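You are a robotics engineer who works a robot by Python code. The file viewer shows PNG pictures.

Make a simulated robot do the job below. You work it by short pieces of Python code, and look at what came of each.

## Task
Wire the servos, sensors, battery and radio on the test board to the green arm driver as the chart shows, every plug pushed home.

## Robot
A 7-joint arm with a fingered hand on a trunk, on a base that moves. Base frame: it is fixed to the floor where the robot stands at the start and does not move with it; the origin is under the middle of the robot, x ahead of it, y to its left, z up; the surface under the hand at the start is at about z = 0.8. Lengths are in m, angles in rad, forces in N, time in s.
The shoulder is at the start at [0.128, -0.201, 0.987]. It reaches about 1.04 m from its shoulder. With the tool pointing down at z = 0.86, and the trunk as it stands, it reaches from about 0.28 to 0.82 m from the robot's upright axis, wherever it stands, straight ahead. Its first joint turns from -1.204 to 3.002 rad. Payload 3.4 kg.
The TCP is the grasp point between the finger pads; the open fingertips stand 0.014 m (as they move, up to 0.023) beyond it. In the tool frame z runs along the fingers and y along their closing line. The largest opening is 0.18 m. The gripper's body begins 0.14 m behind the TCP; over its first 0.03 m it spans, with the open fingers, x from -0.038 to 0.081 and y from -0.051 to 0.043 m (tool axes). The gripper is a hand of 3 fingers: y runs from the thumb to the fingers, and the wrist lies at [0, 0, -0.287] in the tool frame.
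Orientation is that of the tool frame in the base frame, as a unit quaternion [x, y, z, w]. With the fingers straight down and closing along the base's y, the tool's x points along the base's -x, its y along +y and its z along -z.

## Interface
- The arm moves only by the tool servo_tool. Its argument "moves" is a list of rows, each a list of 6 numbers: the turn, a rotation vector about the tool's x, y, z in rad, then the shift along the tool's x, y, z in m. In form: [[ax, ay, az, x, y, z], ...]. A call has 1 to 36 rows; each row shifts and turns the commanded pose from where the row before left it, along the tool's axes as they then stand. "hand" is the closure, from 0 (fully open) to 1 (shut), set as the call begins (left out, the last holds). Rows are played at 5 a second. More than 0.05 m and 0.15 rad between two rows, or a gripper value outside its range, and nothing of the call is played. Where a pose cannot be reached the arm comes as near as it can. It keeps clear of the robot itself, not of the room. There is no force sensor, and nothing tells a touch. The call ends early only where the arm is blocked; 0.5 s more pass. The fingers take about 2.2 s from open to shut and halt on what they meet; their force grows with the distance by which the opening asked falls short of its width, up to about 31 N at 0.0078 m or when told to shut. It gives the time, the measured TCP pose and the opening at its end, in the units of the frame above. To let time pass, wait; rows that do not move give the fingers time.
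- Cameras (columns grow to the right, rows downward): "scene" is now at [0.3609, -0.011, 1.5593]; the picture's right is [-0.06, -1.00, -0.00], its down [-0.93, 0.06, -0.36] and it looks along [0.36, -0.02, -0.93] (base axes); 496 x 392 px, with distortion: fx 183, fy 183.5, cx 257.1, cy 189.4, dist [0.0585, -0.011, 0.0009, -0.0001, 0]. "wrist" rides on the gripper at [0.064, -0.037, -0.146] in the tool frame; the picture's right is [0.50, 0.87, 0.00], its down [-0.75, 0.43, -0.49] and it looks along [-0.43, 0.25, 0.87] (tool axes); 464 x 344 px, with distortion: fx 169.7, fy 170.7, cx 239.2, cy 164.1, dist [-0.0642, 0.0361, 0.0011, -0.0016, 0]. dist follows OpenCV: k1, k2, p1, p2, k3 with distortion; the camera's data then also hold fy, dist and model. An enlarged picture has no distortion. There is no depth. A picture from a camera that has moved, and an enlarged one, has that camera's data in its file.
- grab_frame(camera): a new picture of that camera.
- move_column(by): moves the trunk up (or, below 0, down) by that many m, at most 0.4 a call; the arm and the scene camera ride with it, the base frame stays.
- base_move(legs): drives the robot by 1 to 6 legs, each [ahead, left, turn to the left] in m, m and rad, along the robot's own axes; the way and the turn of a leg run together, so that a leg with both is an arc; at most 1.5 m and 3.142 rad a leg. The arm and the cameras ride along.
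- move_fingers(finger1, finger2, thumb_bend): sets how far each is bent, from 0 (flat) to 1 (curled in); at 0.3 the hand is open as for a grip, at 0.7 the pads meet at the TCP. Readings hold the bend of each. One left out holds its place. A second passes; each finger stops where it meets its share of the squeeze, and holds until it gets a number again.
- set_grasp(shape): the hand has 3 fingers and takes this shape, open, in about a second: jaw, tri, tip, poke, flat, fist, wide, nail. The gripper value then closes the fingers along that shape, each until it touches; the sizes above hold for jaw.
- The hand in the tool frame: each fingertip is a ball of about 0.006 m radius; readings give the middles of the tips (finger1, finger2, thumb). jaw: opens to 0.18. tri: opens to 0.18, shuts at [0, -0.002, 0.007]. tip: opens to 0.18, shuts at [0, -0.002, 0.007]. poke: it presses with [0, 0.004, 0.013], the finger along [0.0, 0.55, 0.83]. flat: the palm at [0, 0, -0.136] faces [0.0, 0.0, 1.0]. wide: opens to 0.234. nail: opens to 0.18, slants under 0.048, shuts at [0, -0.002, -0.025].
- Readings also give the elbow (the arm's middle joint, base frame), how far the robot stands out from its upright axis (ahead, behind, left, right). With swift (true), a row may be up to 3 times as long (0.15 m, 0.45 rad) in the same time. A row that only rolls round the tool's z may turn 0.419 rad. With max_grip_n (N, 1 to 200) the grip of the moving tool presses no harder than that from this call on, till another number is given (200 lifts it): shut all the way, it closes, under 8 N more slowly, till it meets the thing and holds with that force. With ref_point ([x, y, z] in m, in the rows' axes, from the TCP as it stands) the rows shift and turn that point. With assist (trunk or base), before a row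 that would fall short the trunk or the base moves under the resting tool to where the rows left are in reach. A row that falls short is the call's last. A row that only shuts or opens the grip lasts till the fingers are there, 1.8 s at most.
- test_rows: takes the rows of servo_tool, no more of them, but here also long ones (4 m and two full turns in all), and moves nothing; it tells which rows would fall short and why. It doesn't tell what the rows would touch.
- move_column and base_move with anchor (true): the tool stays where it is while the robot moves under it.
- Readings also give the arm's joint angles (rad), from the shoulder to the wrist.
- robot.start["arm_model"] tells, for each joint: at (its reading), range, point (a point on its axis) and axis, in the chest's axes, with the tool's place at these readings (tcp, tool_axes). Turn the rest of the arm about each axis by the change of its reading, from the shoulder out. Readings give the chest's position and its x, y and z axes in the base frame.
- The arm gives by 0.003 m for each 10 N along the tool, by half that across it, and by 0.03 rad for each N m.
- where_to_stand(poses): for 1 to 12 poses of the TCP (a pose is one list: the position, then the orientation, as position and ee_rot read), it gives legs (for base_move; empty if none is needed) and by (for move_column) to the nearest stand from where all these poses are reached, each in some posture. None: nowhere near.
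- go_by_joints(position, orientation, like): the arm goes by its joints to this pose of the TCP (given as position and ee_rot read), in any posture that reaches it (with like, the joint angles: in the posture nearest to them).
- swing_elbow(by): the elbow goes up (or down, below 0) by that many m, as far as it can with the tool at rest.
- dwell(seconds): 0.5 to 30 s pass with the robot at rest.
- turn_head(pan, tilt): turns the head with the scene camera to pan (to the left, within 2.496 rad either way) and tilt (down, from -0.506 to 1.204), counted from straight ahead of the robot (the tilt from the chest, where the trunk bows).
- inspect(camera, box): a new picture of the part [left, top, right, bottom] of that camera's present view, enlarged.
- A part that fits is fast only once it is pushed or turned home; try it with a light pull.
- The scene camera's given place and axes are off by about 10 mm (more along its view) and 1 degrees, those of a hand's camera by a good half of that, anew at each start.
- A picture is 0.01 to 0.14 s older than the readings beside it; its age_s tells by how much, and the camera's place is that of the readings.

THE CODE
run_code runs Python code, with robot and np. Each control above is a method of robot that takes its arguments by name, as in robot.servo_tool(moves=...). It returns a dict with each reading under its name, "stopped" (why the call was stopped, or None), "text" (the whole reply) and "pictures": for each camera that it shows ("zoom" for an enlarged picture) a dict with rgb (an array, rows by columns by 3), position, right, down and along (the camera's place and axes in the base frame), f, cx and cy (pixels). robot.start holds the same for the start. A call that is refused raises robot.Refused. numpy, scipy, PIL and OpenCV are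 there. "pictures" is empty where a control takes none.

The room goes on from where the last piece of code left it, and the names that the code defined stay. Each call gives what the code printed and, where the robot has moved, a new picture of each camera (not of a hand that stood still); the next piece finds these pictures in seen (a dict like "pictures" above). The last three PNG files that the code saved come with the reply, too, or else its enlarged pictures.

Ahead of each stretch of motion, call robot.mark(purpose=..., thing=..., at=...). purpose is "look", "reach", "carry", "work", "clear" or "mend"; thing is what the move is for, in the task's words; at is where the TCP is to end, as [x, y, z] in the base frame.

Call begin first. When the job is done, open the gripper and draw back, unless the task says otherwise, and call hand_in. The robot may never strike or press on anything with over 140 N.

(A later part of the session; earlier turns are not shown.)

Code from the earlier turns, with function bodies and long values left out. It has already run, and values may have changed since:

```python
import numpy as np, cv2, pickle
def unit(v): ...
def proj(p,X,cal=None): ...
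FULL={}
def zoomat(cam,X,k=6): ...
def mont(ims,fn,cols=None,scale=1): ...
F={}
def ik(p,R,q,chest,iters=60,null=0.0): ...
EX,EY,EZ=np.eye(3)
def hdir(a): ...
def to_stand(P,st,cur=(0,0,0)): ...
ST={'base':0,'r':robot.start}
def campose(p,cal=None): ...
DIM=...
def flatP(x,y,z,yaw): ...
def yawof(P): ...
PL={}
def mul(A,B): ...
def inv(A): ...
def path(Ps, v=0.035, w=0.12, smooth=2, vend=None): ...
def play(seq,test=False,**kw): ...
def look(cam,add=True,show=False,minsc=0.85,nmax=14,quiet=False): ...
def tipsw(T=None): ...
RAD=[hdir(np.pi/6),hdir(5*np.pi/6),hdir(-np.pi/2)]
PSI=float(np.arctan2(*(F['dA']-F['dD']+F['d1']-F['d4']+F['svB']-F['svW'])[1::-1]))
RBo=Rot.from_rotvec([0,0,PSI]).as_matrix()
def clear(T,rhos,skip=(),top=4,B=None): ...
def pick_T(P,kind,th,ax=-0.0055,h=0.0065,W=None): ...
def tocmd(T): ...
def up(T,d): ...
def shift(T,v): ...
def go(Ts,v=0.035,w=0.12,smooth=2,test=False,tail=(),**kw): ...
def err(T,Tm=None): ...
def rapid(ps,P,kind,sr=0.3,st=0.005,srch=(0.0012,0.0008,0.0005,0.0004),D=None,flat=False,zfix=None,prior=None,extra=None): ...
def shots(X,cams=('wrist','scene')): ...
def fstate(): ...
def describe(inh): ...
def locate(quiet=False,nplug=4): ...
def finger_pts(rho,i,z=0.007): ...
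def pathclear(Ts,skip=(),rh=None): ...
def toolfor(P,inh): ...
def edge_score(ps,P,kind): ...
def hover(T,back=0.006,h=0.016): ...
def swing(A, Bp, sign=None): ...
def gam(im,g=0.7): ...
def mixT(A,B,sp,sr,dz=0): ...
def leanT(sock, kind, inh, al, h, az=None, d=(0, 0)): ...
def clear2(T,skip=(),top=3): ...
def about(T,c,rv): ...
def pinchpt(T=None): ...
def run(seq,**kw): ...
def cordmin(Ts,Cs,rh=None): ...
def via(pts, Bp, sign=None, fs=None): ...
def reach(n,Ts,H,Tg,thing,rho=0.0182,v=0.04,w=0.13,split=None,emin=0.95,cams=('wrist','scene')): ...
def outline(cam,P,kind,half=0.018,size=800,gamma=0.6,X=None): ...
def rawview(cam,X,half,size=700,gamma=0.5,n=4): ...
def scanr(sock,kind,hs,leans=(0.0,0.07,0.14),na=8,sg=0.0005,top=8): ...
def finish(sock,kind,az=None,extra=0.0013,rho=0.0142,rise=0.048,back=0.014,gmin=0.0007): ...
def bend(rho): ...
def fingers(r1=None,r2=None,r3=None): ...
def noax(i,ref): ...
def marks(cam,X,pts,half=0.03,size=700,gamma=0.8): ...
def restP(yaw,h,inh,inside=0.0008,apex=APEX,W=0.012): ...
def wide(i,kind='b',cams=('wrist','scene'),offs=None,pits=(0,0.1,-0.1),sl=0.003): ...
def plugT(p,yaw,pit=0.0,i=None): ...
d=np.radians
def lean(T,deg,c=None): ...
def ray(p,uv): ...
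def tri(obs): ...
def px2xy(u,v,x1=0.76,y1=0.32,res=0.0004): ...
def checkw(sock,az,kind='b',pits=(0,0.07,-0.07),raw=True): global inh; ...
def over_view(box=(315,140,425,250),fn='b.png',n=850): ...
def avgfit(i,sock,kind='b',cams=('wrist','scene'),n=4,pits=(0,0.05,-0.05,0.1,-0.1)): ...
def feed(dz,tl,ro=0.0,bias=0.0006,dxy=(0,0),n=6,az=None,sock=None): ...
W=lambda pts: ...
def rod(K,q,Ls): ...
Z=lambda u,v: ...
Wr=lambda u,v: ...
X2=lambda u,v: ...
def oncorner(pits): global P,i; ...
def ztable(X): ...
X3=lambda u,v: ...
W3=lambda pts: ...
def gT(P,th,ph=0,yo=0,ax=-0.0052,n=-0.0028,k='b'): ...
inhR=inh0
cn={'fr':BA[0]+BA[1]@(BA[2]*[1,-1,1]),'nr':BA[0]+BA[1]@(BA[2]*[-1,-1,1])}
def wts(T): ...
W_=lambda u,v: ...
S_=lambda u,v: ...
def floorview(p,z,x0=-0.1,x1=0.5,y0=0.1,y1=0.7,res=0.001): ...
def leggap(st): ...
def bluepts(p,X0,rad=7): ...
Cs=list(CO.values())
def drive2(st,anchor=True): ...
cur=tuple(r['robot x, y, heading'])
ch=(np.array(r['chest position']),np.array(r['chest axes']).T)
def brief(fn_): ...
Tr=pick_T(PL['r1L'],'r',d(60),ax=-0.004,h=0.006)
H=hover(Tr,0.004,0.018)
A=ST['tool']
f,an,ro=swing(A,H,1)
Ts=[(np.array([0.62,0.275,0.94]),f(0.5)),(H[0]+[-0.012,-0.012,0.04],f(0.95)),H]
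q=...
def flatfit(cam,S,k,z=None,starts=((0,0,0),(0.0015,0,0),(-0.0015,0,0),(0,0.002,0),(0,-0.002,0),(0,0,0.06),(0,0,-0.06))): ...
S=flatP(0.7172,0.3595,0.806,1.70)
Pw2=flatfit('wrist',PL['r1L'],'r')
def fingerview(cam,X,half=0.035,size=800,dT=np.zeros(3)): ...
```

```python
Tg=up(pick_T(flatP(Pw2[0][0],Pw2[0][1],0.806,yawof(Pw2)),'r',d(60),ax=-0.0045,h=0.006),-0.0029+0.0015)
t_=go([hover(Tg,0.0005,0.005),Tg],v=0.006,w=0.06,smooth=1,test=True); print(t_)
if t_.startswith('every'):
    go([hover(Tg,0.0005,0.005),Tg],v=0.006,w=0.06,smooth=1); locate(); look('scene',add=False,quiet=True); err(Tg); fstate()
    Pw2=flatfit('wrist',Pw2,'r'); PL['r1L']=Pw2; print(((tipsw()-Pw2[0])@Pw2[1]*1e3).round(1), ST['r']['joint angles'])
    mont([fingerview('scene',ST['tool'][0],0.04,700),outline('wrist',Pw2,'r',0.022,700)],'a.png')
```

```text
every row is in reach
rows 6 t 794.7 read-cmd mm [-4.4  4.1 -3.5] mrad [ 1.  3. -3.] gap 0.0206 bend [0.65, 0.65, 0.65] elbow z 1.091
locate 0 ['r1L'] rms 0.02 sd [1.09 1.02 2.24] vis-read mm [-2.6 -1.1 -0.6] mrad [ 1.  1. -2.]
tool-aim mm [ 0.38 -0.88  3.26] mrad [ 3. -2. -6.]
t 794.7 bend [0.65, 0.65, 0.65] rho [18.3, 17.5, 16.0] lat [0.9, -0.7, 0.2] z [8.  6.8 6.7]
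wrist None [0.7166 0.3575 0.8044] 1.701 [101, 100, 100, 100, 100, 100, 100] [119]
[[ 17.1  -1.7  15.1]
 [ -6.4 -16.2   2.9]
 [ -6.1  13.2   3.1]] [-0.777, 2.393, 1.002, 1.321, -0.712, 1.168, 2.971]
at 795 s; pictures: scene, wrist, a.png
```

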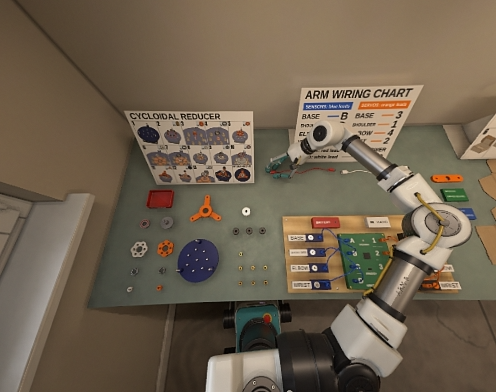

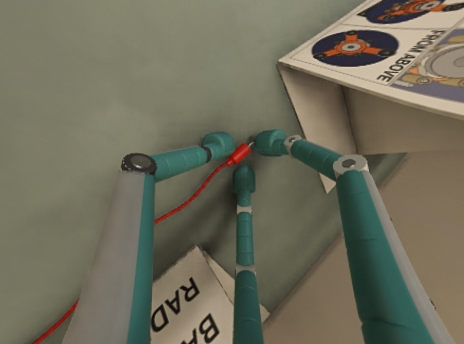

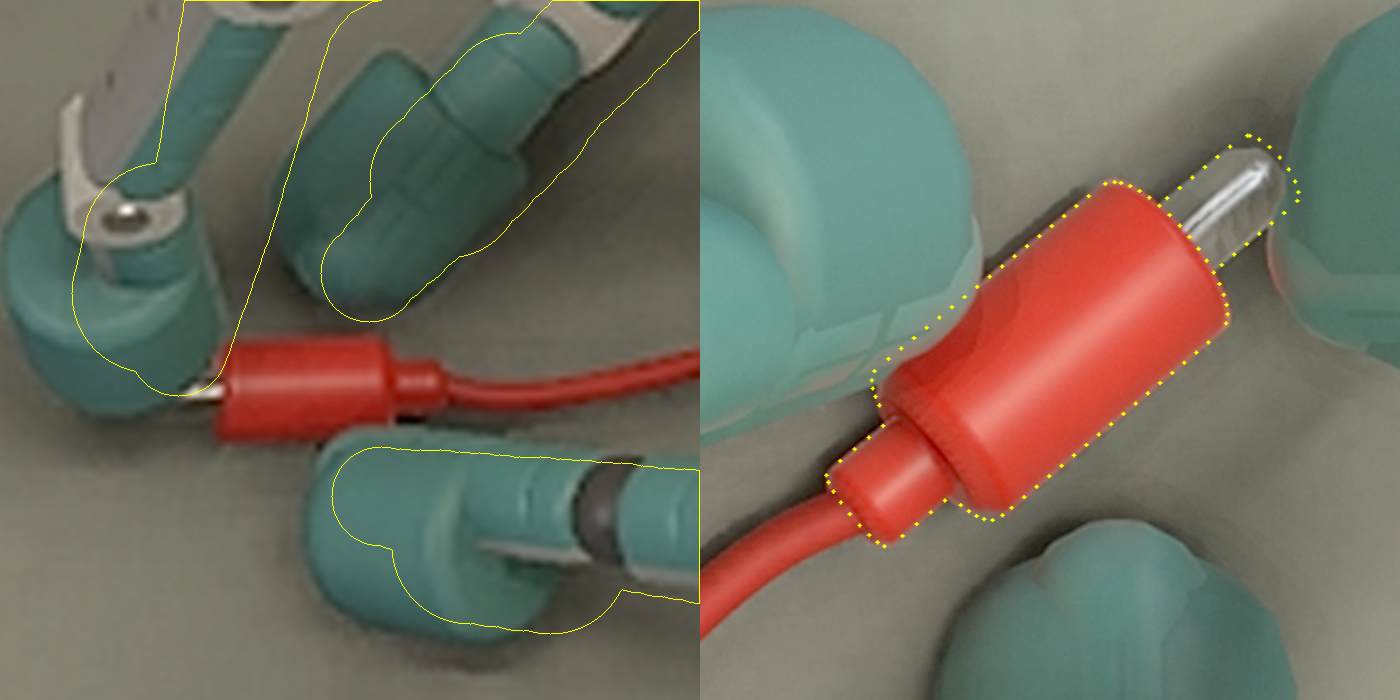

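```python
z0=ST['err'][0][2]; Tg=shift(ST['tool'],Pw2[1]@np.array([-0.0002,0.0016,-0.0032])); run([mixT(ST['tool'],Tg,0.5) if False else shift(ST['tool'],Pw2[1]@np.array([-0.0002,0.0016,-0.0015])),Tg]); print('give',round((ST['err'][0][2]-z0)*1e3,1))
locate(); look('scene',add=False,quiet=True); fstate()
Pw2=flatfit('wrist',Pw2,'r'); PL['r1L']=Pw2; print(((tipsw()-Pw2[0])@Pw2[1]*1e3).round(1), ST['r']['joint angles'])
mont([rawview('scene',Pw2[0],0.035,700,gamma=0.8,n=2),outline('wrist',Pw2,'r',0.026,700)],'a.png')
```

```text
rows 2 t 795.7 read-cmd mm [-5.   2.9 -0.4] mrad [ 1.  3. -4.] gap 0.0211 bend [0.65, 0.66, 0.65] elbow z 1.0932
give 3.1
locate 0 ['r1L'] rms 0.03 sd [1.11 1.02 2.24] vis-read mm [-1.2  0.1 -1.5] mrad [ 0. -0. -1.]
t 795.7 bend [0.65, 0.66, 0.65] rho [18.3, 17.0, 14.6] lat [0.9, -1.0, -0.4] z [8.  6.7 6.5]
wrist None [0.7166 0.3572 0.8045] 1.704 [97, 97, 96, 96, 96, 96, 96] [115]
[[ 17.1  -0.9  14. ]
 [ -6.  -15.2   2.1]
 [ -6.   12.5   2.2]] [-0.777, 2.391, 1.0, 1.326, -0.712, 1.161, 2.971]
at 796 s; pictures: scene, wrist, a.png
```

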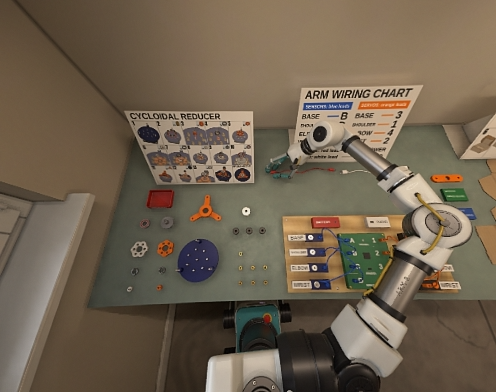

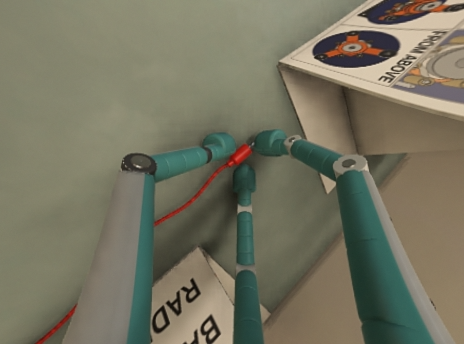

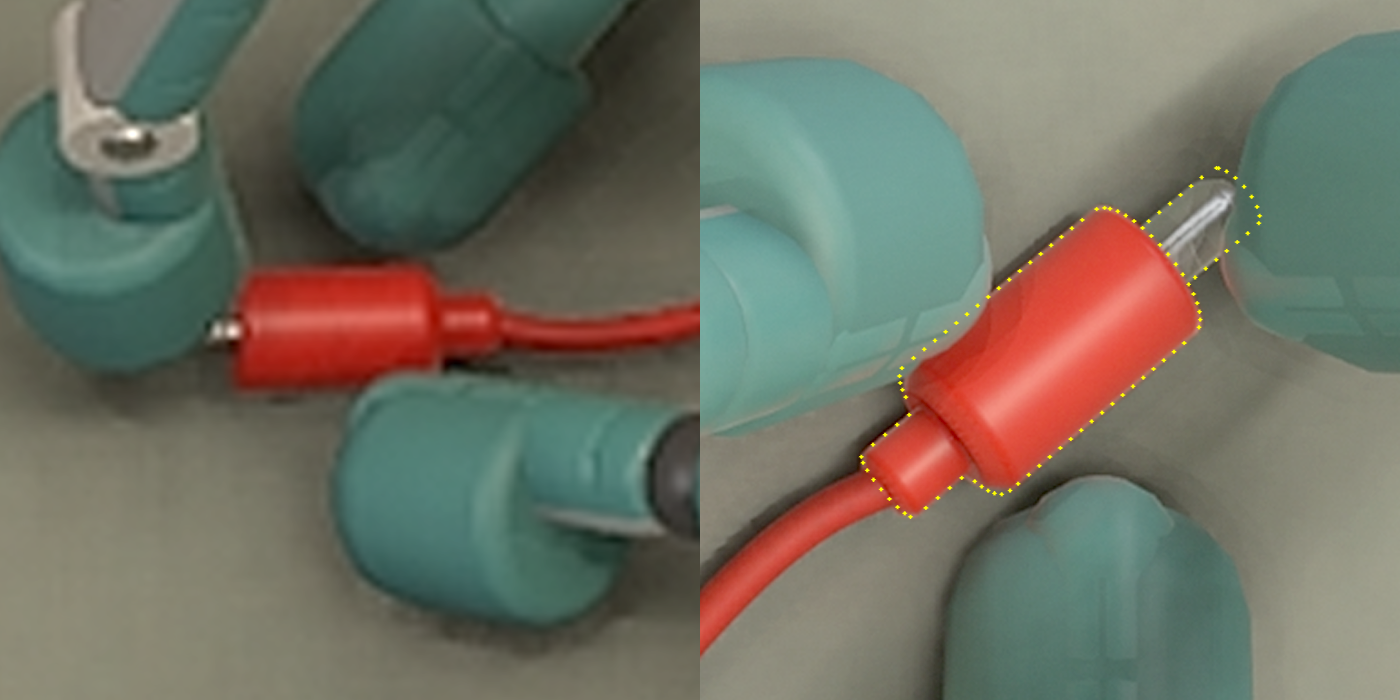

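```python
play([shift(ST['cmd'],Pw2[1]@np.array([0.0,0.0003,0.0026]))],max_grip_n=6); fingers(None,0.0098,0.0098); locate(nplug=0); look('scene',add=False,quiet=True)
P=PL.pop('r1L'); inh=wide(mul(inv(ST['tool']),P),'r',cams=('wrist',),offs=[(0,0,0),(0,0.001,0),(0,-0.001,0),(0.001,0,0),(-0.001,0,0)],pits=(0,0.08,-0.08)); describe(inh)
P=mul(ST['tool'],inh); print(P[0],np.degrees(np.arcsin(P[1][2,0]))); mont([rawview('scene',P[0],0.03,700,gamma=0.8,n=2),outline('wrist',P,'r',0.024,700)],'a.png')
```

```text
rows 1 t 796.6 read-cmd mm [-4.   3.6 -3.1] mrad [-0.  1. -4.] gap 0.0193 bend [0.65, 0.65, 0.66] elbow z 1.0936
read-cmd [-7.6  3.4 -3.1] None
t 798.0 bend [0.65, 0.67, 0.67] rho [18.3, 12.6, 13.5] lat [0.9, 0.4, -0.2] z [8.  7.2 6.5]
locate 0 [] rms 0 sd [0. 0. 0.] vis-read mm [ 2.7  0.5 -1.5] mrad [-0. -2. -3.]
[(72, [-0.1, -1.2, 0.1], [92]), (68, [-0.0, -1.2, 0.0], [75]), (68, [-0.0, -1.3, -0.2], [94]), (67, [-0.0, -1.2, 0.1], [73]), (67, [-0.0, -1.2, 0.0], [75])]
theta 57.7 z in plug [ 0.53  0.02 -0.85] tips in plug mm [[17.4, -0.1, 14.4], [-3.7, -10.8, 1.7], [-5.2, 11.5, 2.2]]
[0.7178 0.3572 0.8047] -2.1841306301260084
at 798 s; pictures: scene, wrist, a.png
```

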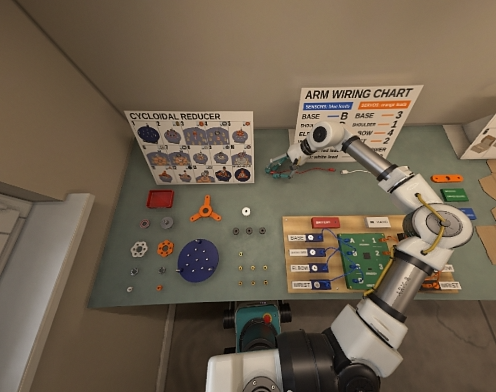

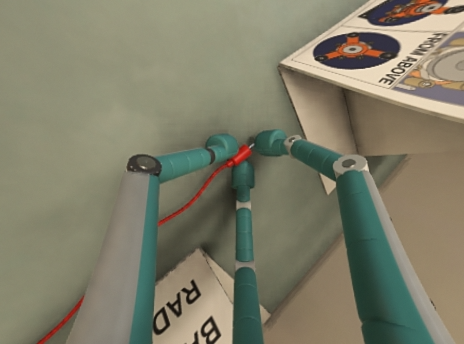

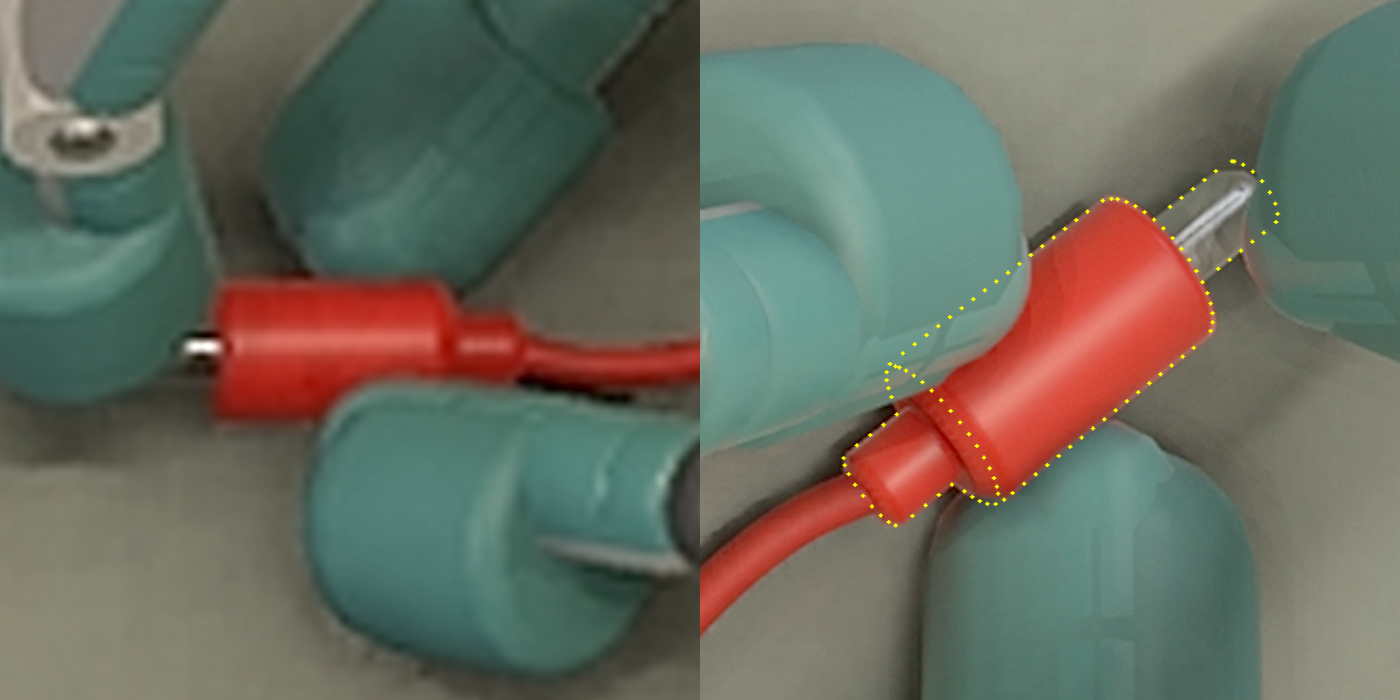

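```python
APX=cn['fr'].copy(); YW=PSI+d(132)
robot.mark(purpose='carry',thing='plug of the red lead to the battery',at=[float(x) for x in leanT('bat','r',inhR,0,0.004,d(60))[0]])
A=ST['tool']; c=mul(A,inh)[0]; T1=up(about(A,c,EZ*0.02),0.010); T2=shift(about(A,c,EZ*0.08),[-0.008,-0.003,0.03]); t_=go([T1,T2],v=0.009,w=0.06,test=True); print(t_)
if t_.startswith('every'):
    go([T1,T2],v=0.009,w=0.06); fstate(); locate(); look('scene',add=False,quiet=True)
    inh=wide(inh,'r',cams=('wrist',),offs=[(0,0,0),(0,0.001,0),(0,-0.001,0),(0,0,-0.001)],pits=(0,0.1,-0.1,0.2,-0.2)); describe(inh)
    P=mul(ST['tool'],inh); print(P[0],np.degrees(np.arcsin(P[1][2,0]))); mont([rawview('scene',P[0],0.03,700,gamma=0.8,n=2),outline('wrist',P,'r',0.024,700)],'a.png')
```

```text
every row is in reach
rows 6 t 800.1 read-cmd mm [-6.1  3.4 -7.1] mrad [ 5.  5. -6.] gap 0.0132 bend [0.65, 0.68, 0.67] elbow z 1.1031
t 800.1 bend [0.65, 0.68, 0.67] rho [18.3, 11.0, 14.7] lat [0.9, -0.1, 0.3] z [8.  7.  7.6]
locate 0 [] rms 0 sd [0. 0. 0.] vis-read mm [-0.2 -1.1 -1.2] mrad [-2.  0. -1.]
[(79, [0.4, 0.9, -1.4], [111]), (78, [0.5, 0.8, -1.5], [102]), (77, [0.5, 0.9, -1.4], [102]), (75, [0.5, 0.8, -1.6], [108]), (75, [0.5, 0.9, -1.4], [102])]
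theta 54.8 z in plug [ 0.58  0.01 -0.82] tips in plug mm [[16.1, -1.4, 16.6], [-3.7, -10.4, 3.7], [-5.0, 12.0, 2.3]]
[0.7075 0.3529 0.8296] -4.8812713444999405
at 800 s; pictures: scene, wrist, a.png
```

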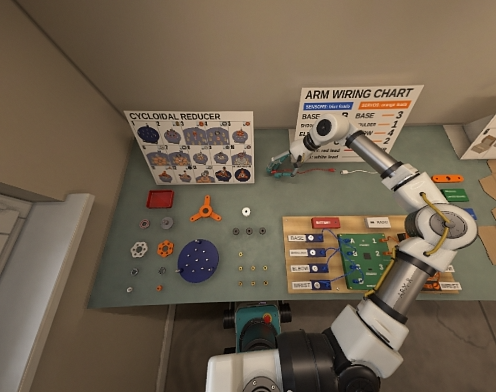

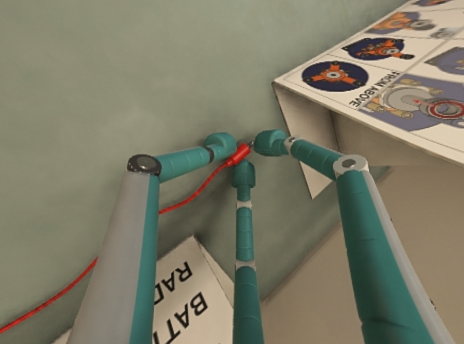

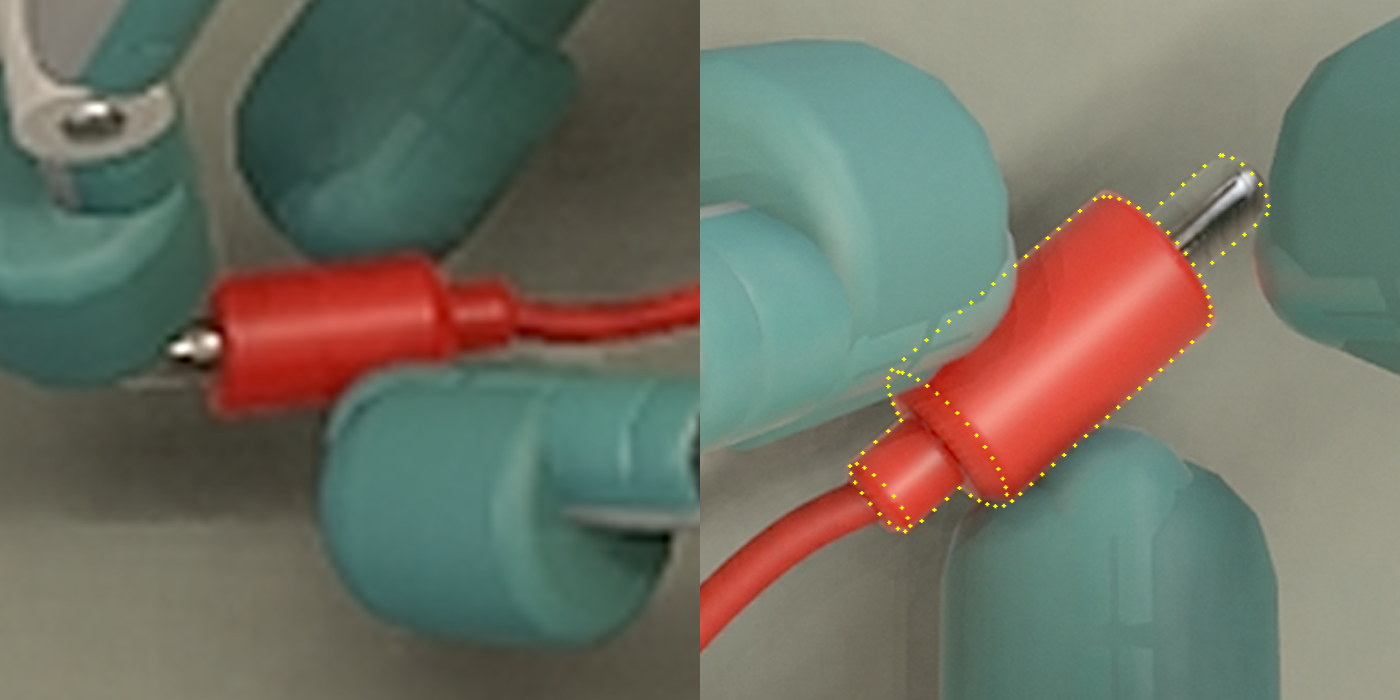

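```python
Pr=restP(YW,0.006,inh,apex=APX); Bp=toolfor(Pr,inh)
Ts=via([(0.665,0.332,0.862),(0.585,0.255,0.878),(0.548,0.165,0.876),tuple(Pr[0]+[0.003,0.008,0.012])],Bp,fs=[0.15,0.5,0.8,0.98])
print(cordmin(Ts,Cs), pathclear(Ts)); t_=go(Ts,v=0.03,w=0.1,test=True); print(t_,len(path([ST['tool']]+Ts,0.03,0.1)))
q=np.array(ST['r']['joint angles'])
for T in Ts:
    Tl=to_stand(T,cur,cur); q,e_,pts=ik(Tl[0],Tl[1],q,ch,iters=40,null=0.05); print(q.round(2),round(e_,4),pts[3].round(2))
```

```text
swing, roll [ 21. -32.]
(55.8, 'f1.48', 24) (((11.0, 'battery', 'th.0'), 36), 37)
every row is in reach 14
[-0.62  2.35  0.91  1.4  -0.62  1.3   2.82] 0.0 [ 0.43 -0.04  1.13]
[-0.47  2.17  0.82  1.55 -0.64  1.47  2.61] 0.0 [ 0.38 -0.09  1.13]
[-0.38  2.04  0.73  1.54 -0.68  1.67  2.34] 0.0 [ 0.35 -0.13  1.11]
[-0.33  1.97  0.63  1.49 -0.73  1.79  2.14] 0.0 [ 0.33 -0.15  1.1 ]
[-0.29  1.97  0.55  1.49 -0.72  1.77  2.09] 0.0 [ 0.32 -0.15  1.1 ]
at 800 s; pictures: scene, wrist
```

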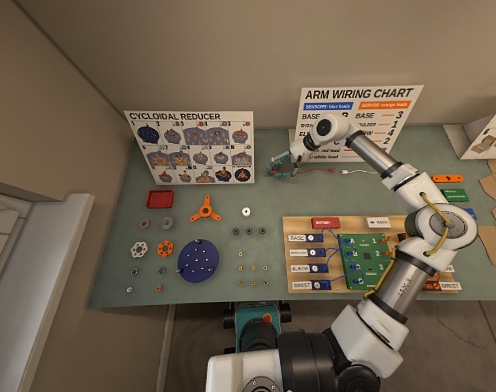

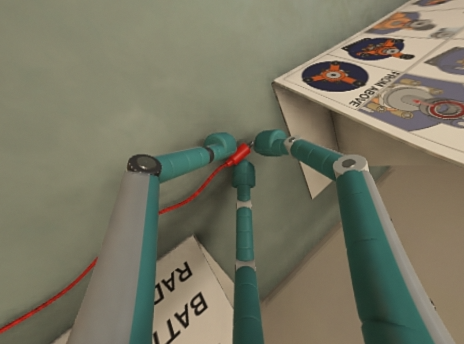

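```python
edge=[APX+RBo@np.array([-t,0,0]) for t in np.arange(0,0.03,0.002)]+[APX+RBo@np.array([0,t,0]) for t in np.arange(0,0.03,0.002)]+[F['bat']+hdir(a)*0.003 for a in np.arange(0,6.28,0.5)]
im0=marks('scene',APX+RBo@np.array([-0.01,0.01,0]),edge,0.025,700)
go(Ts,v=0.03,w=0.1); fstate(); locate(); look('scene',add=False,quiet=True); err(Bp); print(ST['r']['joint angles'])
inh=wide(inh,'r',offs=[(0,0,0),(0,0.001,0),(0,-0.001,0),(0,0,-0.001)],pits=(0,0.1,-0.1,0.2,-0.2)); describe(inh)
P=mul(ST['tool'],inh); print('apex in plug',((APX-P[0])@P[1]*1e3).round(1),'pitch',np.degrees(np.arcsin(P[1][2,0])).round(1))
mont([im0,marks('wrist',APX,edge,0.035,700)],'b.png')
```

```text
rows 14 t 804.1 read-cmd mm [-4.   2.6 -4.9] mrad [ 0.  3. -2.] gap 0.0131 bend [0.65, 0.68, 0.67] elbow z 1.0544
t 804.1 bend [0.65, 0.68, 0.67] rho [18.3, 10.1, 14.5] lat [0.9, -0.4, 0.3] z [8.  7.3 8.3]
locate 3 ['snlB', 'snlS'] rms 0.39 sd [0.29 0.19 0.11] vis-read mm [-1.7  2.3 -1.2] mrad [ 0. -2.  1.]
tool-aim mm [0.57 2.68 2.14] mrad [ 1. -5.  5.]
[-0.571, 1.888, 0.995, 1.496, -0.84, 1.874, 2.215]
[(71, [-0.3, 0.4, 0.8], [64, 15]), (71, [0.5, -0.9, -1.9], [81, 20]), (69, [-0.3, 0.4, 0.7], [64, 15]), (68, [-0.3, 0.4, 0.8], [65, 14]), (68, [-0.3, 0.4, 0.8], [66, 16])]
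theta 68.3 z in plug [ 0.37 -0.02 -0.93] tips in plug mm [[19.5, -3.0, 11.6], [-2.5, -10.0, 3.7], [-3.2, 11.7, 1.9]]
apex in plug [ -9.3   2.7 -13.1] pitch 13.3
at 804 s; pictures: scene, wrist, a.png, b.png
```

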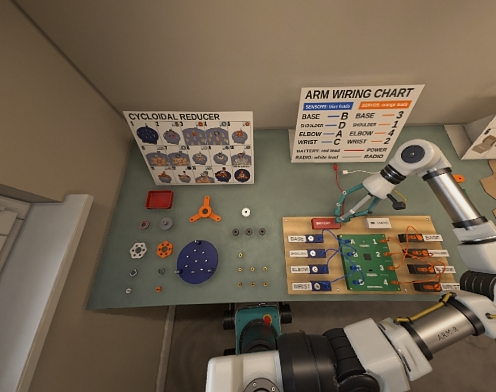

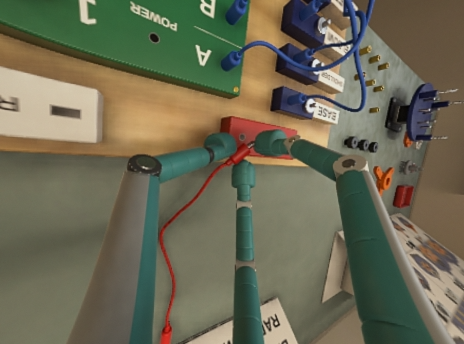

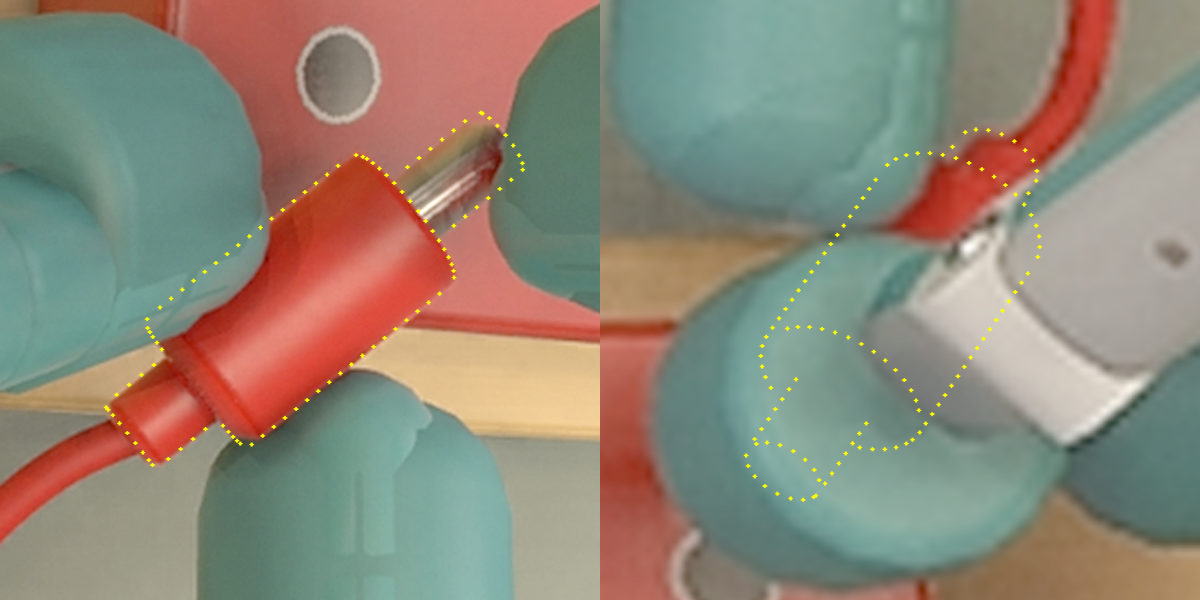

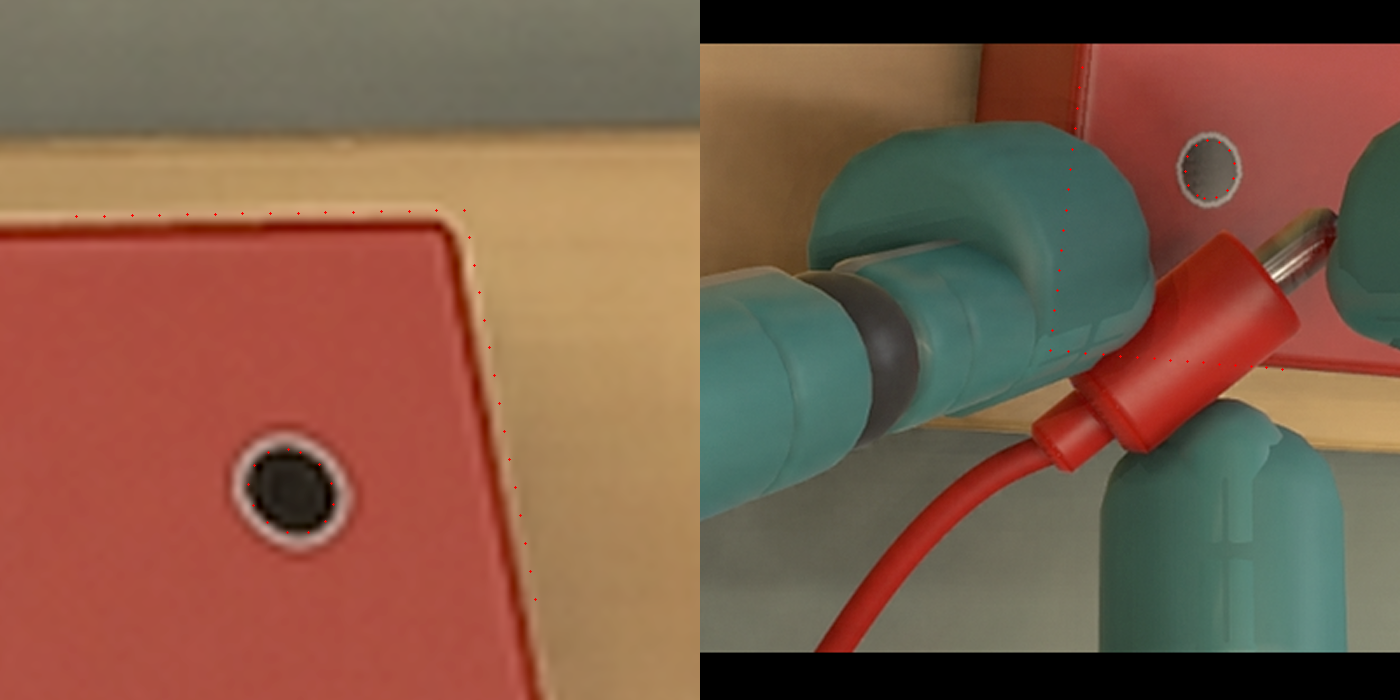

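```python
APX=cn['fr']+RBo@np.array([-0.0006,0.0006,0]); u=hdir(YW); l=hdir(YW+np.pi/2)
def padstate(P=None):
    tp=tipsw(); c=(tp[1]+tp[2])/2; print('pads: inside',round((c-APX)@u*1e3,1),'side',round((c-APX)@l*1e3,1),'over top',((tp[:,2]-APX[2])*1e3).round(1),'f1 inside',round((tp[0]-APX)@u*1e3,1),'theta to level',round(np.degrees(np.arccos(ST['tool'][1][:,2]@u)),1)); return c
c=padstate(); axp=float(((c-P[0])@P[1])[0]); cp=P[0]+P[1][:,0]*axp
D=APX+u*0.0016+EZ*(0.006-0.0006)-cp; print(D*1e3)
A=ST['tool']; Z0=ST['err'][0][2]; robot.mark(purpose='work',thing='seat the red plug deeper in the fingers on the battery corner',at=[float(x) for x in A[0]+D])
run([shift(A,D*[0.7,0.7,0.35]),shift(A,D*[1,1,0.65]),shift(A,D*[1,1,0.85]),shift(A,D)],max_grip_n=5); fstate(); print('give',round((ST['err'][0][2]-Z0)*1e3,1)); locate(); look('scene',add=False,quiet=True); padstate()
inh=wide(inh,'r',offs=[(0,0,0),(0,0.001,0),(0,-0.001,0),(0,0,0.001)],pits=(0,0.1,0.2)); describe(inh); P=mul(ST['tool'],inh); print('apex in plug',((APX-P[0])@P[1]*1e3).round(1),'pitch',np.degrees(np.arcsin(P[1][2,0])).round(1))
```

```text
pads: inside 1.9 side -1.4 over top [30.7 18.1 15.9] f1 inside 21.8 theta to level 55.0
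[-0.7677 -2.3947 -8.8528]
rows 4 t 805.5 read-cmd mm [-5.5  4.8 -5.8] mrad [ 0.  3. -2.] gap 0.0135 bend [0.65, 0.68, 0.68] elbow z 1.0512
t 805.5 bend [0.65, 0.68, 0.68] rho [18.3, 10.4, 14.9] lat [0.9, 1.0, -0.4] z [8.  7.  8.5]
give -0.9
locate 2 ['snlB', 'snlS'] rms 0.24 sd [0.39 0.17 0.2 ] vis-read mm [-0.7  0.5 -1.5] mrad [-0.  0.  0.]
pads: inside 0.6 side 1.2 over top [20.7  7.5  5.2] f1 inside 21.4 theta to level 54.9
[(60, [0.4, 0.7, 0.8], [61, 16]), (58, [0.3, 0.9, 1.4], [60, 17]), (57, [0.4, 0.6, 0.6], [61, 17]), (57, [0.4, 0.5, 0.6], [61, 17]), (56, [0.3, 0.8, 1.2], [60, 18])]
theta 66.3 z in plug [ 0.4  -0.03 -0.91] tips in plug mm [[18.6, -4.1, 11.5], [-4.6, -10.0, 2.6], [-4.0, 11.2, 0.5]]
apex in plug [-6.2 -0.4 -4.6] pitch 11.2
at 806 s; pictures: scene, wrist, a.png
```

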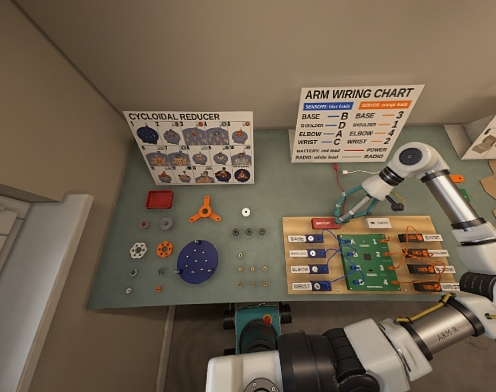

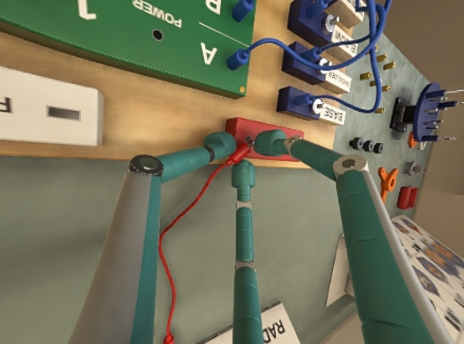

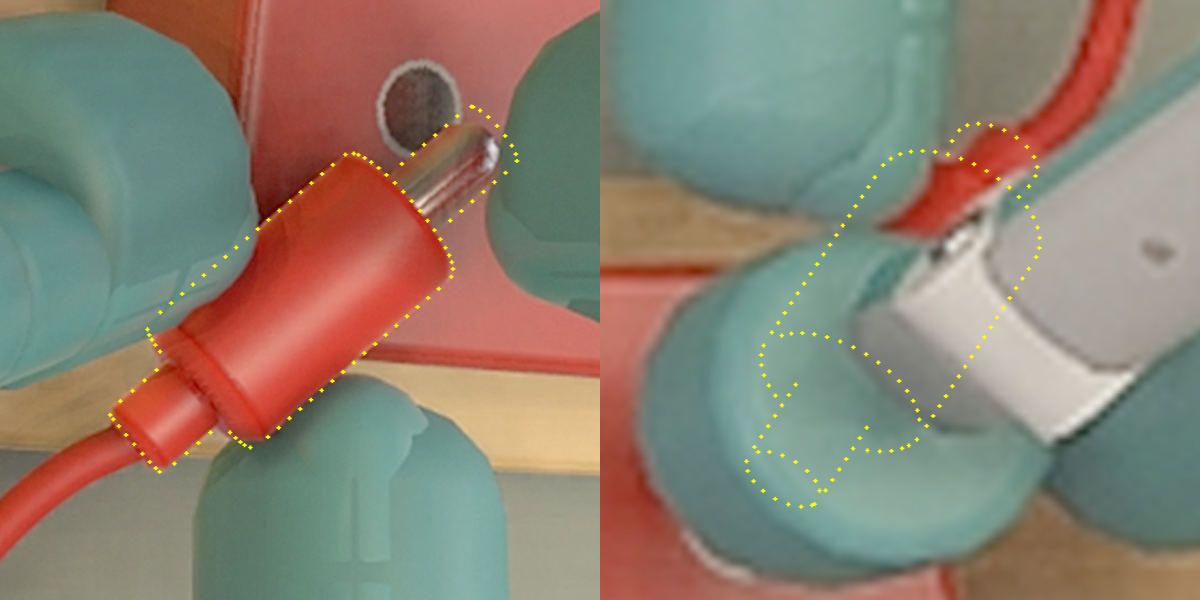

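```python
def cstate(pits=(0,0.1,-0.1)):
    global inh,P
    print('give',round((ST['err'][0][2]-Z0)*1e3,1)); locate(); look('scene',add=False,quiet=True); padstate()
    inh=wide(inh,'r',cams=('wrist',),offs=[(0,0,0),(0,0.001,0),(0,-0.001,0),(0,0,0.001),(0,0,0.002),(0,0.001,0.003)],pits=pits); describe(inh); P=mul(ST['tool'],inh); print('apex in plug',((APX-P[0])@P[1]*1e3).round(1),'pitch',np.degrees(np.arcsin(P[1][2,0])).round(1))
    X=pinchpt(ST['tool']); mont([outline('wrist',P,'r',0.024,700,X=X),rawview('scene',X,0.03,700,gamma=0.8,n=2)],'a.png')
Z0=ST['err'][0][2]; A=ST['tool']; D=u*0.001-l*0.0004-EZ*0.002; run([shift(A,D*[1,1,0.4]),shift(A,D)]); fstate(); cstate((0,0.1,0.2))
```

```text
rows 2 t 806.6 read-cmd mm [-5.8  4.  -5.9] mrad [ 0.  3. -2.] gap 0.0134 bend [0.65, 0.68, 0.68] elbow z 1.049
t 806.6 bend [0.65, 0.68, 0.68] rho [18.3, 10.4, 14.9] lat [0.9, 1.0, -0.4] z [8.  7.  8.5]
give -0.1
locate 2 ['snlB', 'snlS'] rms 0.44 sd [0.39 0.17 0.2 ] vis-read mm [-0.9  1.5 -0.9] mrad [-1. -1.  0.]
pads: inside 2.0 side 1.0 over top [19.1  5.9  3.7] f1 inside 22.8 theta to level 55.0
[(57, [0.8, -0.9, -1.4], [73]), (57, [0.8, -0.8, -1.0], [84]), (56, [0.8, -0.9, -1.4], [74]), (56, [0.7, -0.8, -1.0], [85]), (55, [0.7, -0.8, -1.0], [85])]
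theta 53.6 z in plug [ 0.59 -0.06 -0.8 ] tips in plug mm [[14.4, -3.3, 16.5], [-6.4, -8.9, 2.8], [-4.8, 12.3, 0.6]]
apex in plug [-7.6  1.  -3.2] pitch -1.6
at 807 s; pictures: scene, wrist, a.png
```

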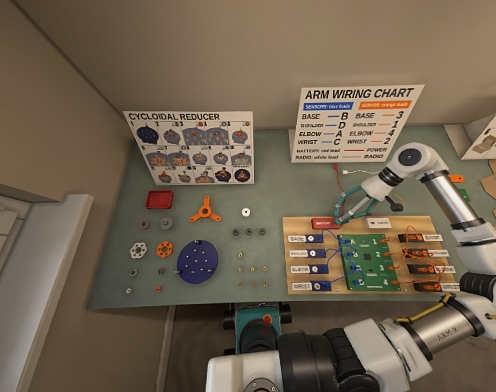

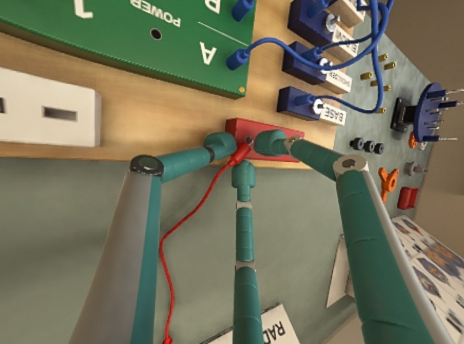

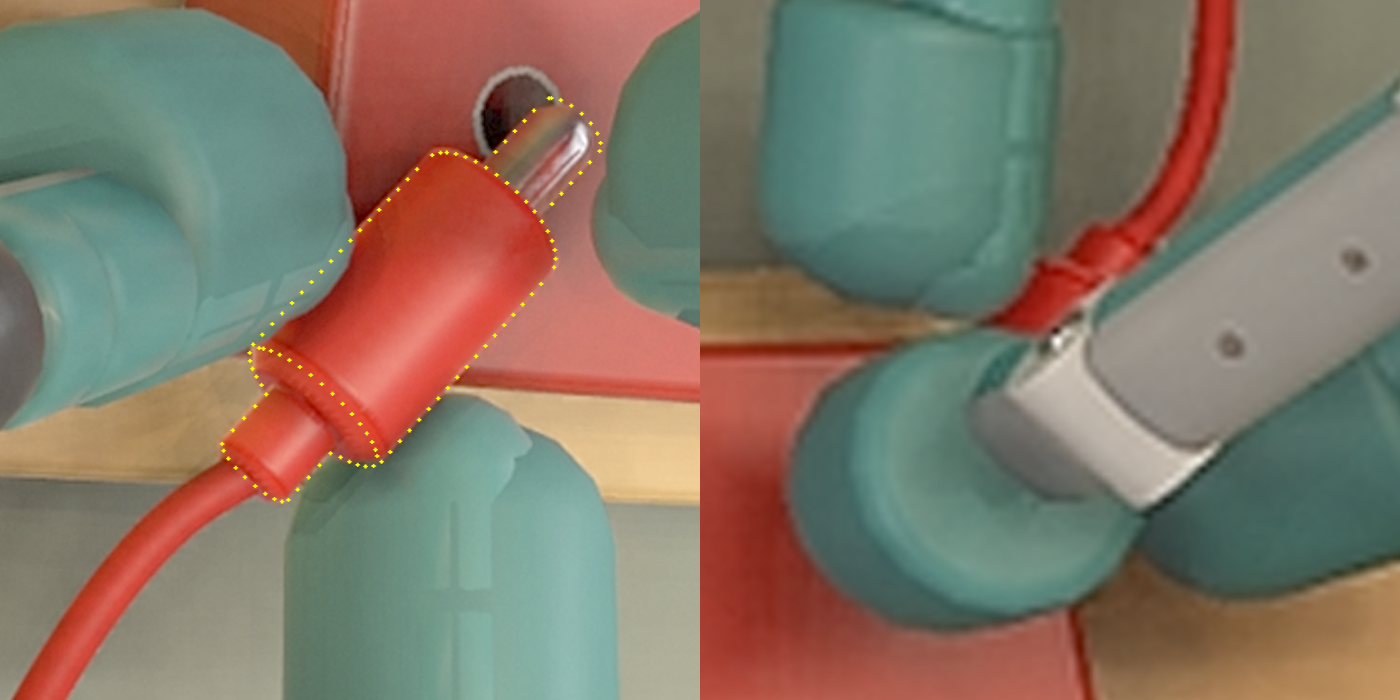

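```python
A=ST['tool']; c=pinchpt(A); seq=[shift(about(A,c,-l*d(10)*k),-EZ*0.0009*k-u*0.0004*k) for k in (0.33,0.66,1.0)]
print([round(np.degrees(np.arccos(T[1][:,2]@u)),1) for T in seq], clear2(seq[-1]), play([tocmd(T) for T in seq],test=True))
run(seq); fstate(); cstate((0,-0.1,-0.17))
```

```text
[np.float64(51.7), np.float64(48.4), np.float64(45.0)] [(1.0, 'battery', 'th.0'), (2.0, 'battery', 'f2.0'), (15.8, 'battery', 'f1.0')] every row is in reach
rows 3 t 807.8 read-cmd mm [-5.2  4.5 -6.5] mrad [ 2.  3. -4.] gap 0.0136 bend [0.65, 0.68, 0.68] elbow z 1.0465
t 807.8 bend [0.65, 0.68, 0.68] rho [18.3, 10.4, 14.9] lat [0.9, 1.0, -0.4] z [8.  7.  8.5]
give -0.7
locate 2 ['snlB', 'snlS'] rms 0.27 sd [0.36 0.14 0.29] vis-read mm [-0.9  1.  -0.5] mrad [-1.  2. -0.]
pads: inside 1.2 side 0.5 over top [21.5  5.   2.6] f1 inside 19.2 theta to level 44.8
[(50, [-0.0, 1.3, 2.1], [71]), (50, [-0.1, 1.4, 2.3], [73]), (50, [0.0, 1.3, 2.0], [49]), (50, [0.0, 1.2, 2.0], [73]), (47, [-0.1, 1.4, 2.3], [69])]
theta 54.0 z in plug [ 0.59 -0.08 -0.81] tips in plug mm [[14.3, -5.1, 14.4], [-6.7, -10.0, 0.7], [-4.4, 11.1, -1.5]]
apex in plug [-7.4  0.3 -4. ] pitch 8.7
at 808 s; pictures: scene, wrist, a.png
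```

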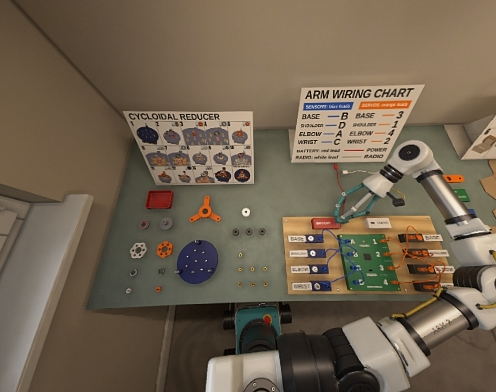

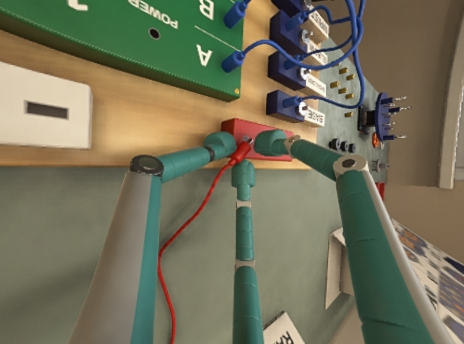

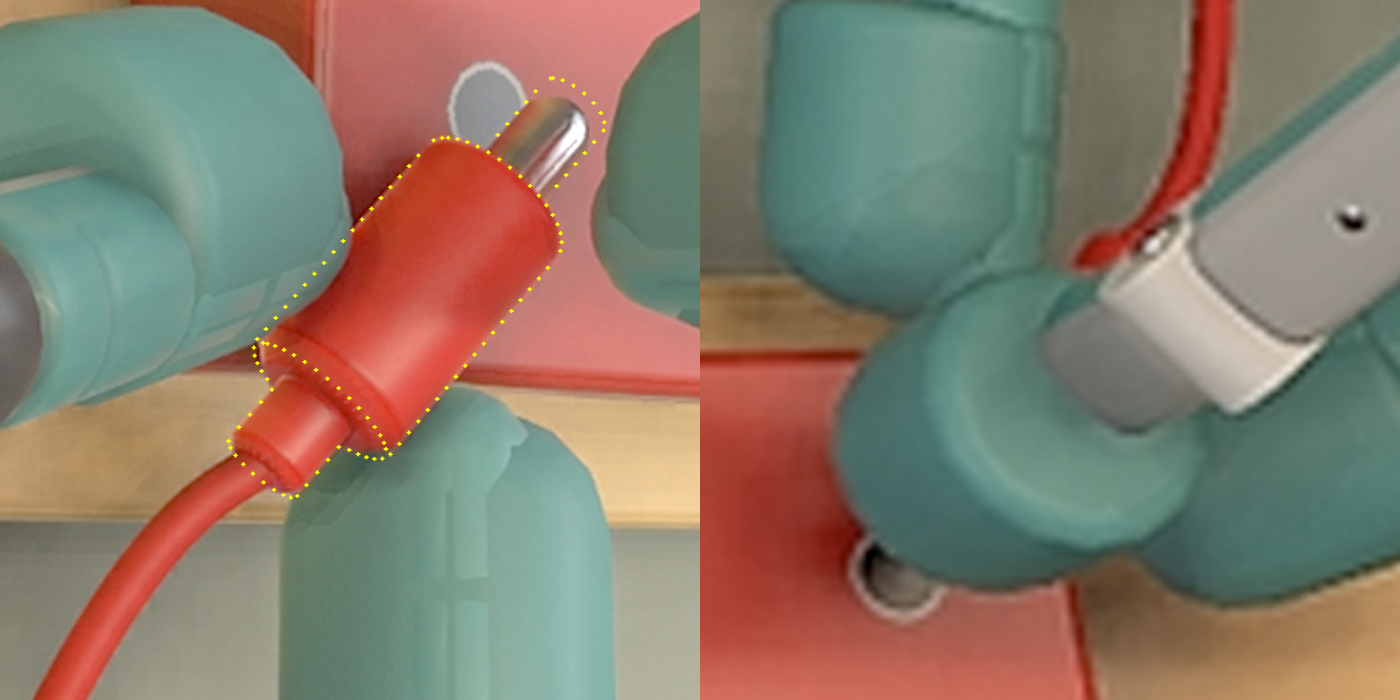

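```python
fingers(0.0098,None,None); cstate((0,0.1,0.17))
```

```text
read-cmd [-5.1  4.4 -6.7] None
t 809.1 bend [0.68, 0.68, 0.68] rho [11.2, 10.4, 14.9] lat [-0.7, 1.0, -0.4] z [8.1 7.  8.5]
give -0.9
locate 2 ['snlB', 'snlS'] rms 0.28 sd [0.36 0.14 0.29] vis-read mm [-0.8  1.1 -0.5] mrad [1. 1. 3.]
pads: inside 1.1 side 0.4 over top [16.3  4.8  2.4] f1 inside 14.2 theta to level 44.8
[(61, [0.6, -0.3, -1.4], [87]), (61, [0.6, -0.2, -1.2], [87]), (59, [0.6, -0.3, -1.3], [88]), (57, [0.5, -0.2, -1.2], [86]), (57, [0.5, -0.3, -1.1], [84])]
theta 50.6 z in plug [ 0.64 -0.1  -0.77] tips in plug mm [[7.5, -2.6, 12.0], [-7.7, -9.4, 1.7], [-4.7, 11.5, -0.6]]
apex in plug [-7.6  0.9 -2.9] pitch 5.0
at 809 s; pictures: scene, wrist, a.png
```

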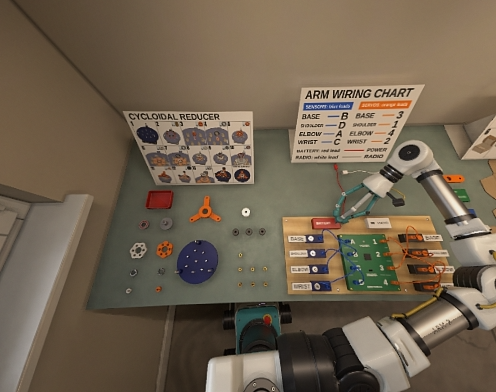

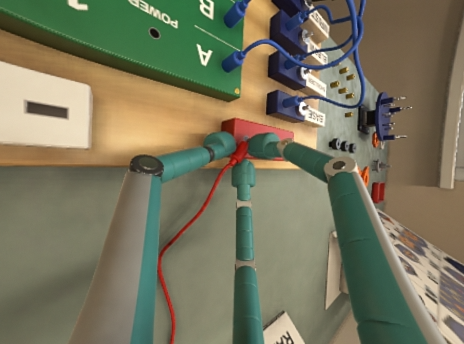

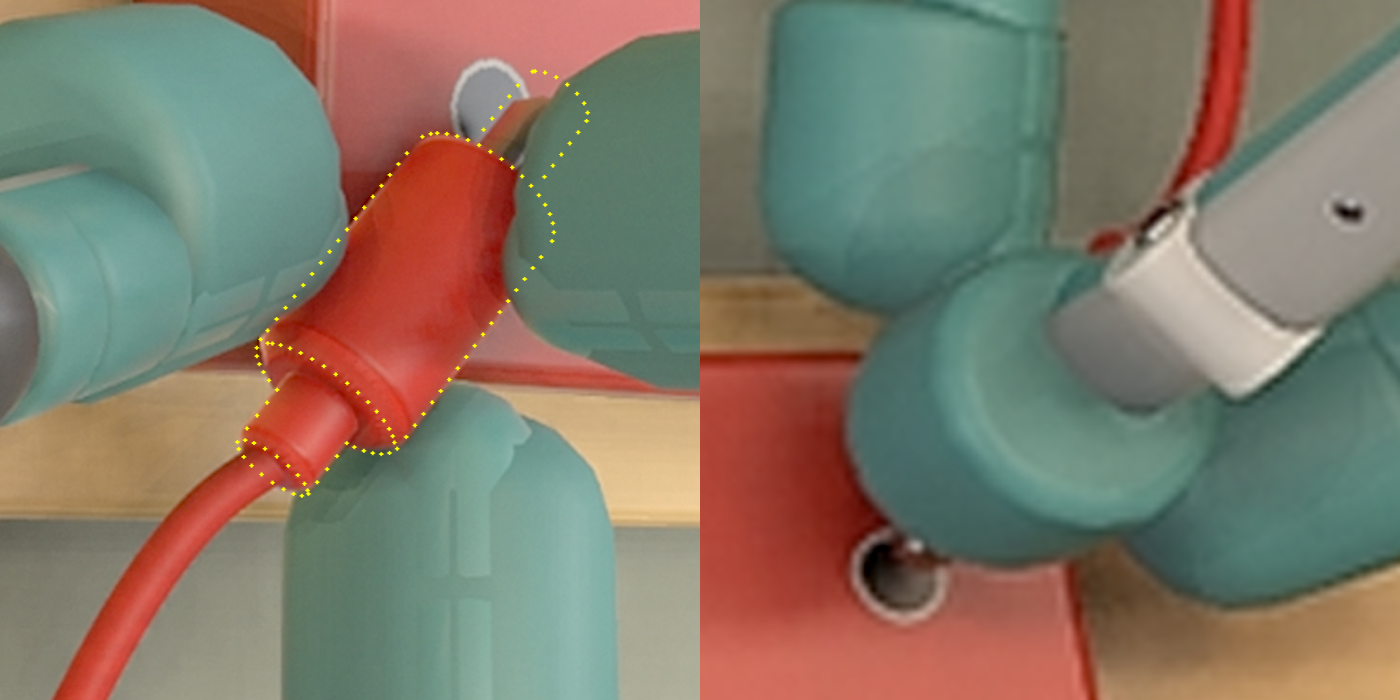

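```python
DIM['r'].update(L=0.0197,W=0.01185)
A=ST['tool']; c=pinchpt(A); seq=[shift(about(A,c,-l*d(2)*k),-EZ*0.0017*k-u*0.0002*k) for k in (0.5,1.0)]; print(clear2(seq[-1]))
run(seq,max_grip_n=4); fstate(); cstate((0,0.1,-0.1))
```

```text
[(0.5, 'battery', 'th.0'), (1.5, 'battery', 'f2.0'), (9.2, 'battery', 'f1.0')]
rows 2 t 810.5 read-cmd mm [-5.7  3.6 -5.7] mrad [-0.  7. -2.] gap 0.0089 bend [0.68, 0.68, 0.69] elbow z 1.0402
t 810.5 bend [0.68, 0.68, 0.69] rho [11.7, 11.1, 15.5] lat [0.2, 0.6, -0.8] z [ 6.8  8.2 10.2]
give 0.2
locate 2 ['snlB', 'snlS'] rms 0.17 sd [0.34 0.14 0.3 ] vis-read mm [-0.7  1.8 -1.5] mrad [ 0. -1. -2.]
pads: inside 2.0 side 0.5 over top [16.2  2.3 -0.9] f1 inside 13.2 theta to level 42.8
[(53, [-0.8, 0.8, 3.7], [78]), (53, [-0.7, 0.8, 3.6], [76]), (49, [-0.1, 0.0, 2.3], [81]), (49, [-0.1, -0.0, 2.2], [82]), (49, [-0.2, 0.1, 2.4], [80])]
theta 42.2 z in plug [ 0.74 -0.06 -0.67] tips in plug mm [[6.5, -3.5, 10.7], [-5.0, -11.7, -3.5], [-3.2, 10.6, -6.6]]
apex in plug [-6.2 -0.9 -5.7] pitch -0.8
at 810 s; pictures: scene, wrist, a.png
```

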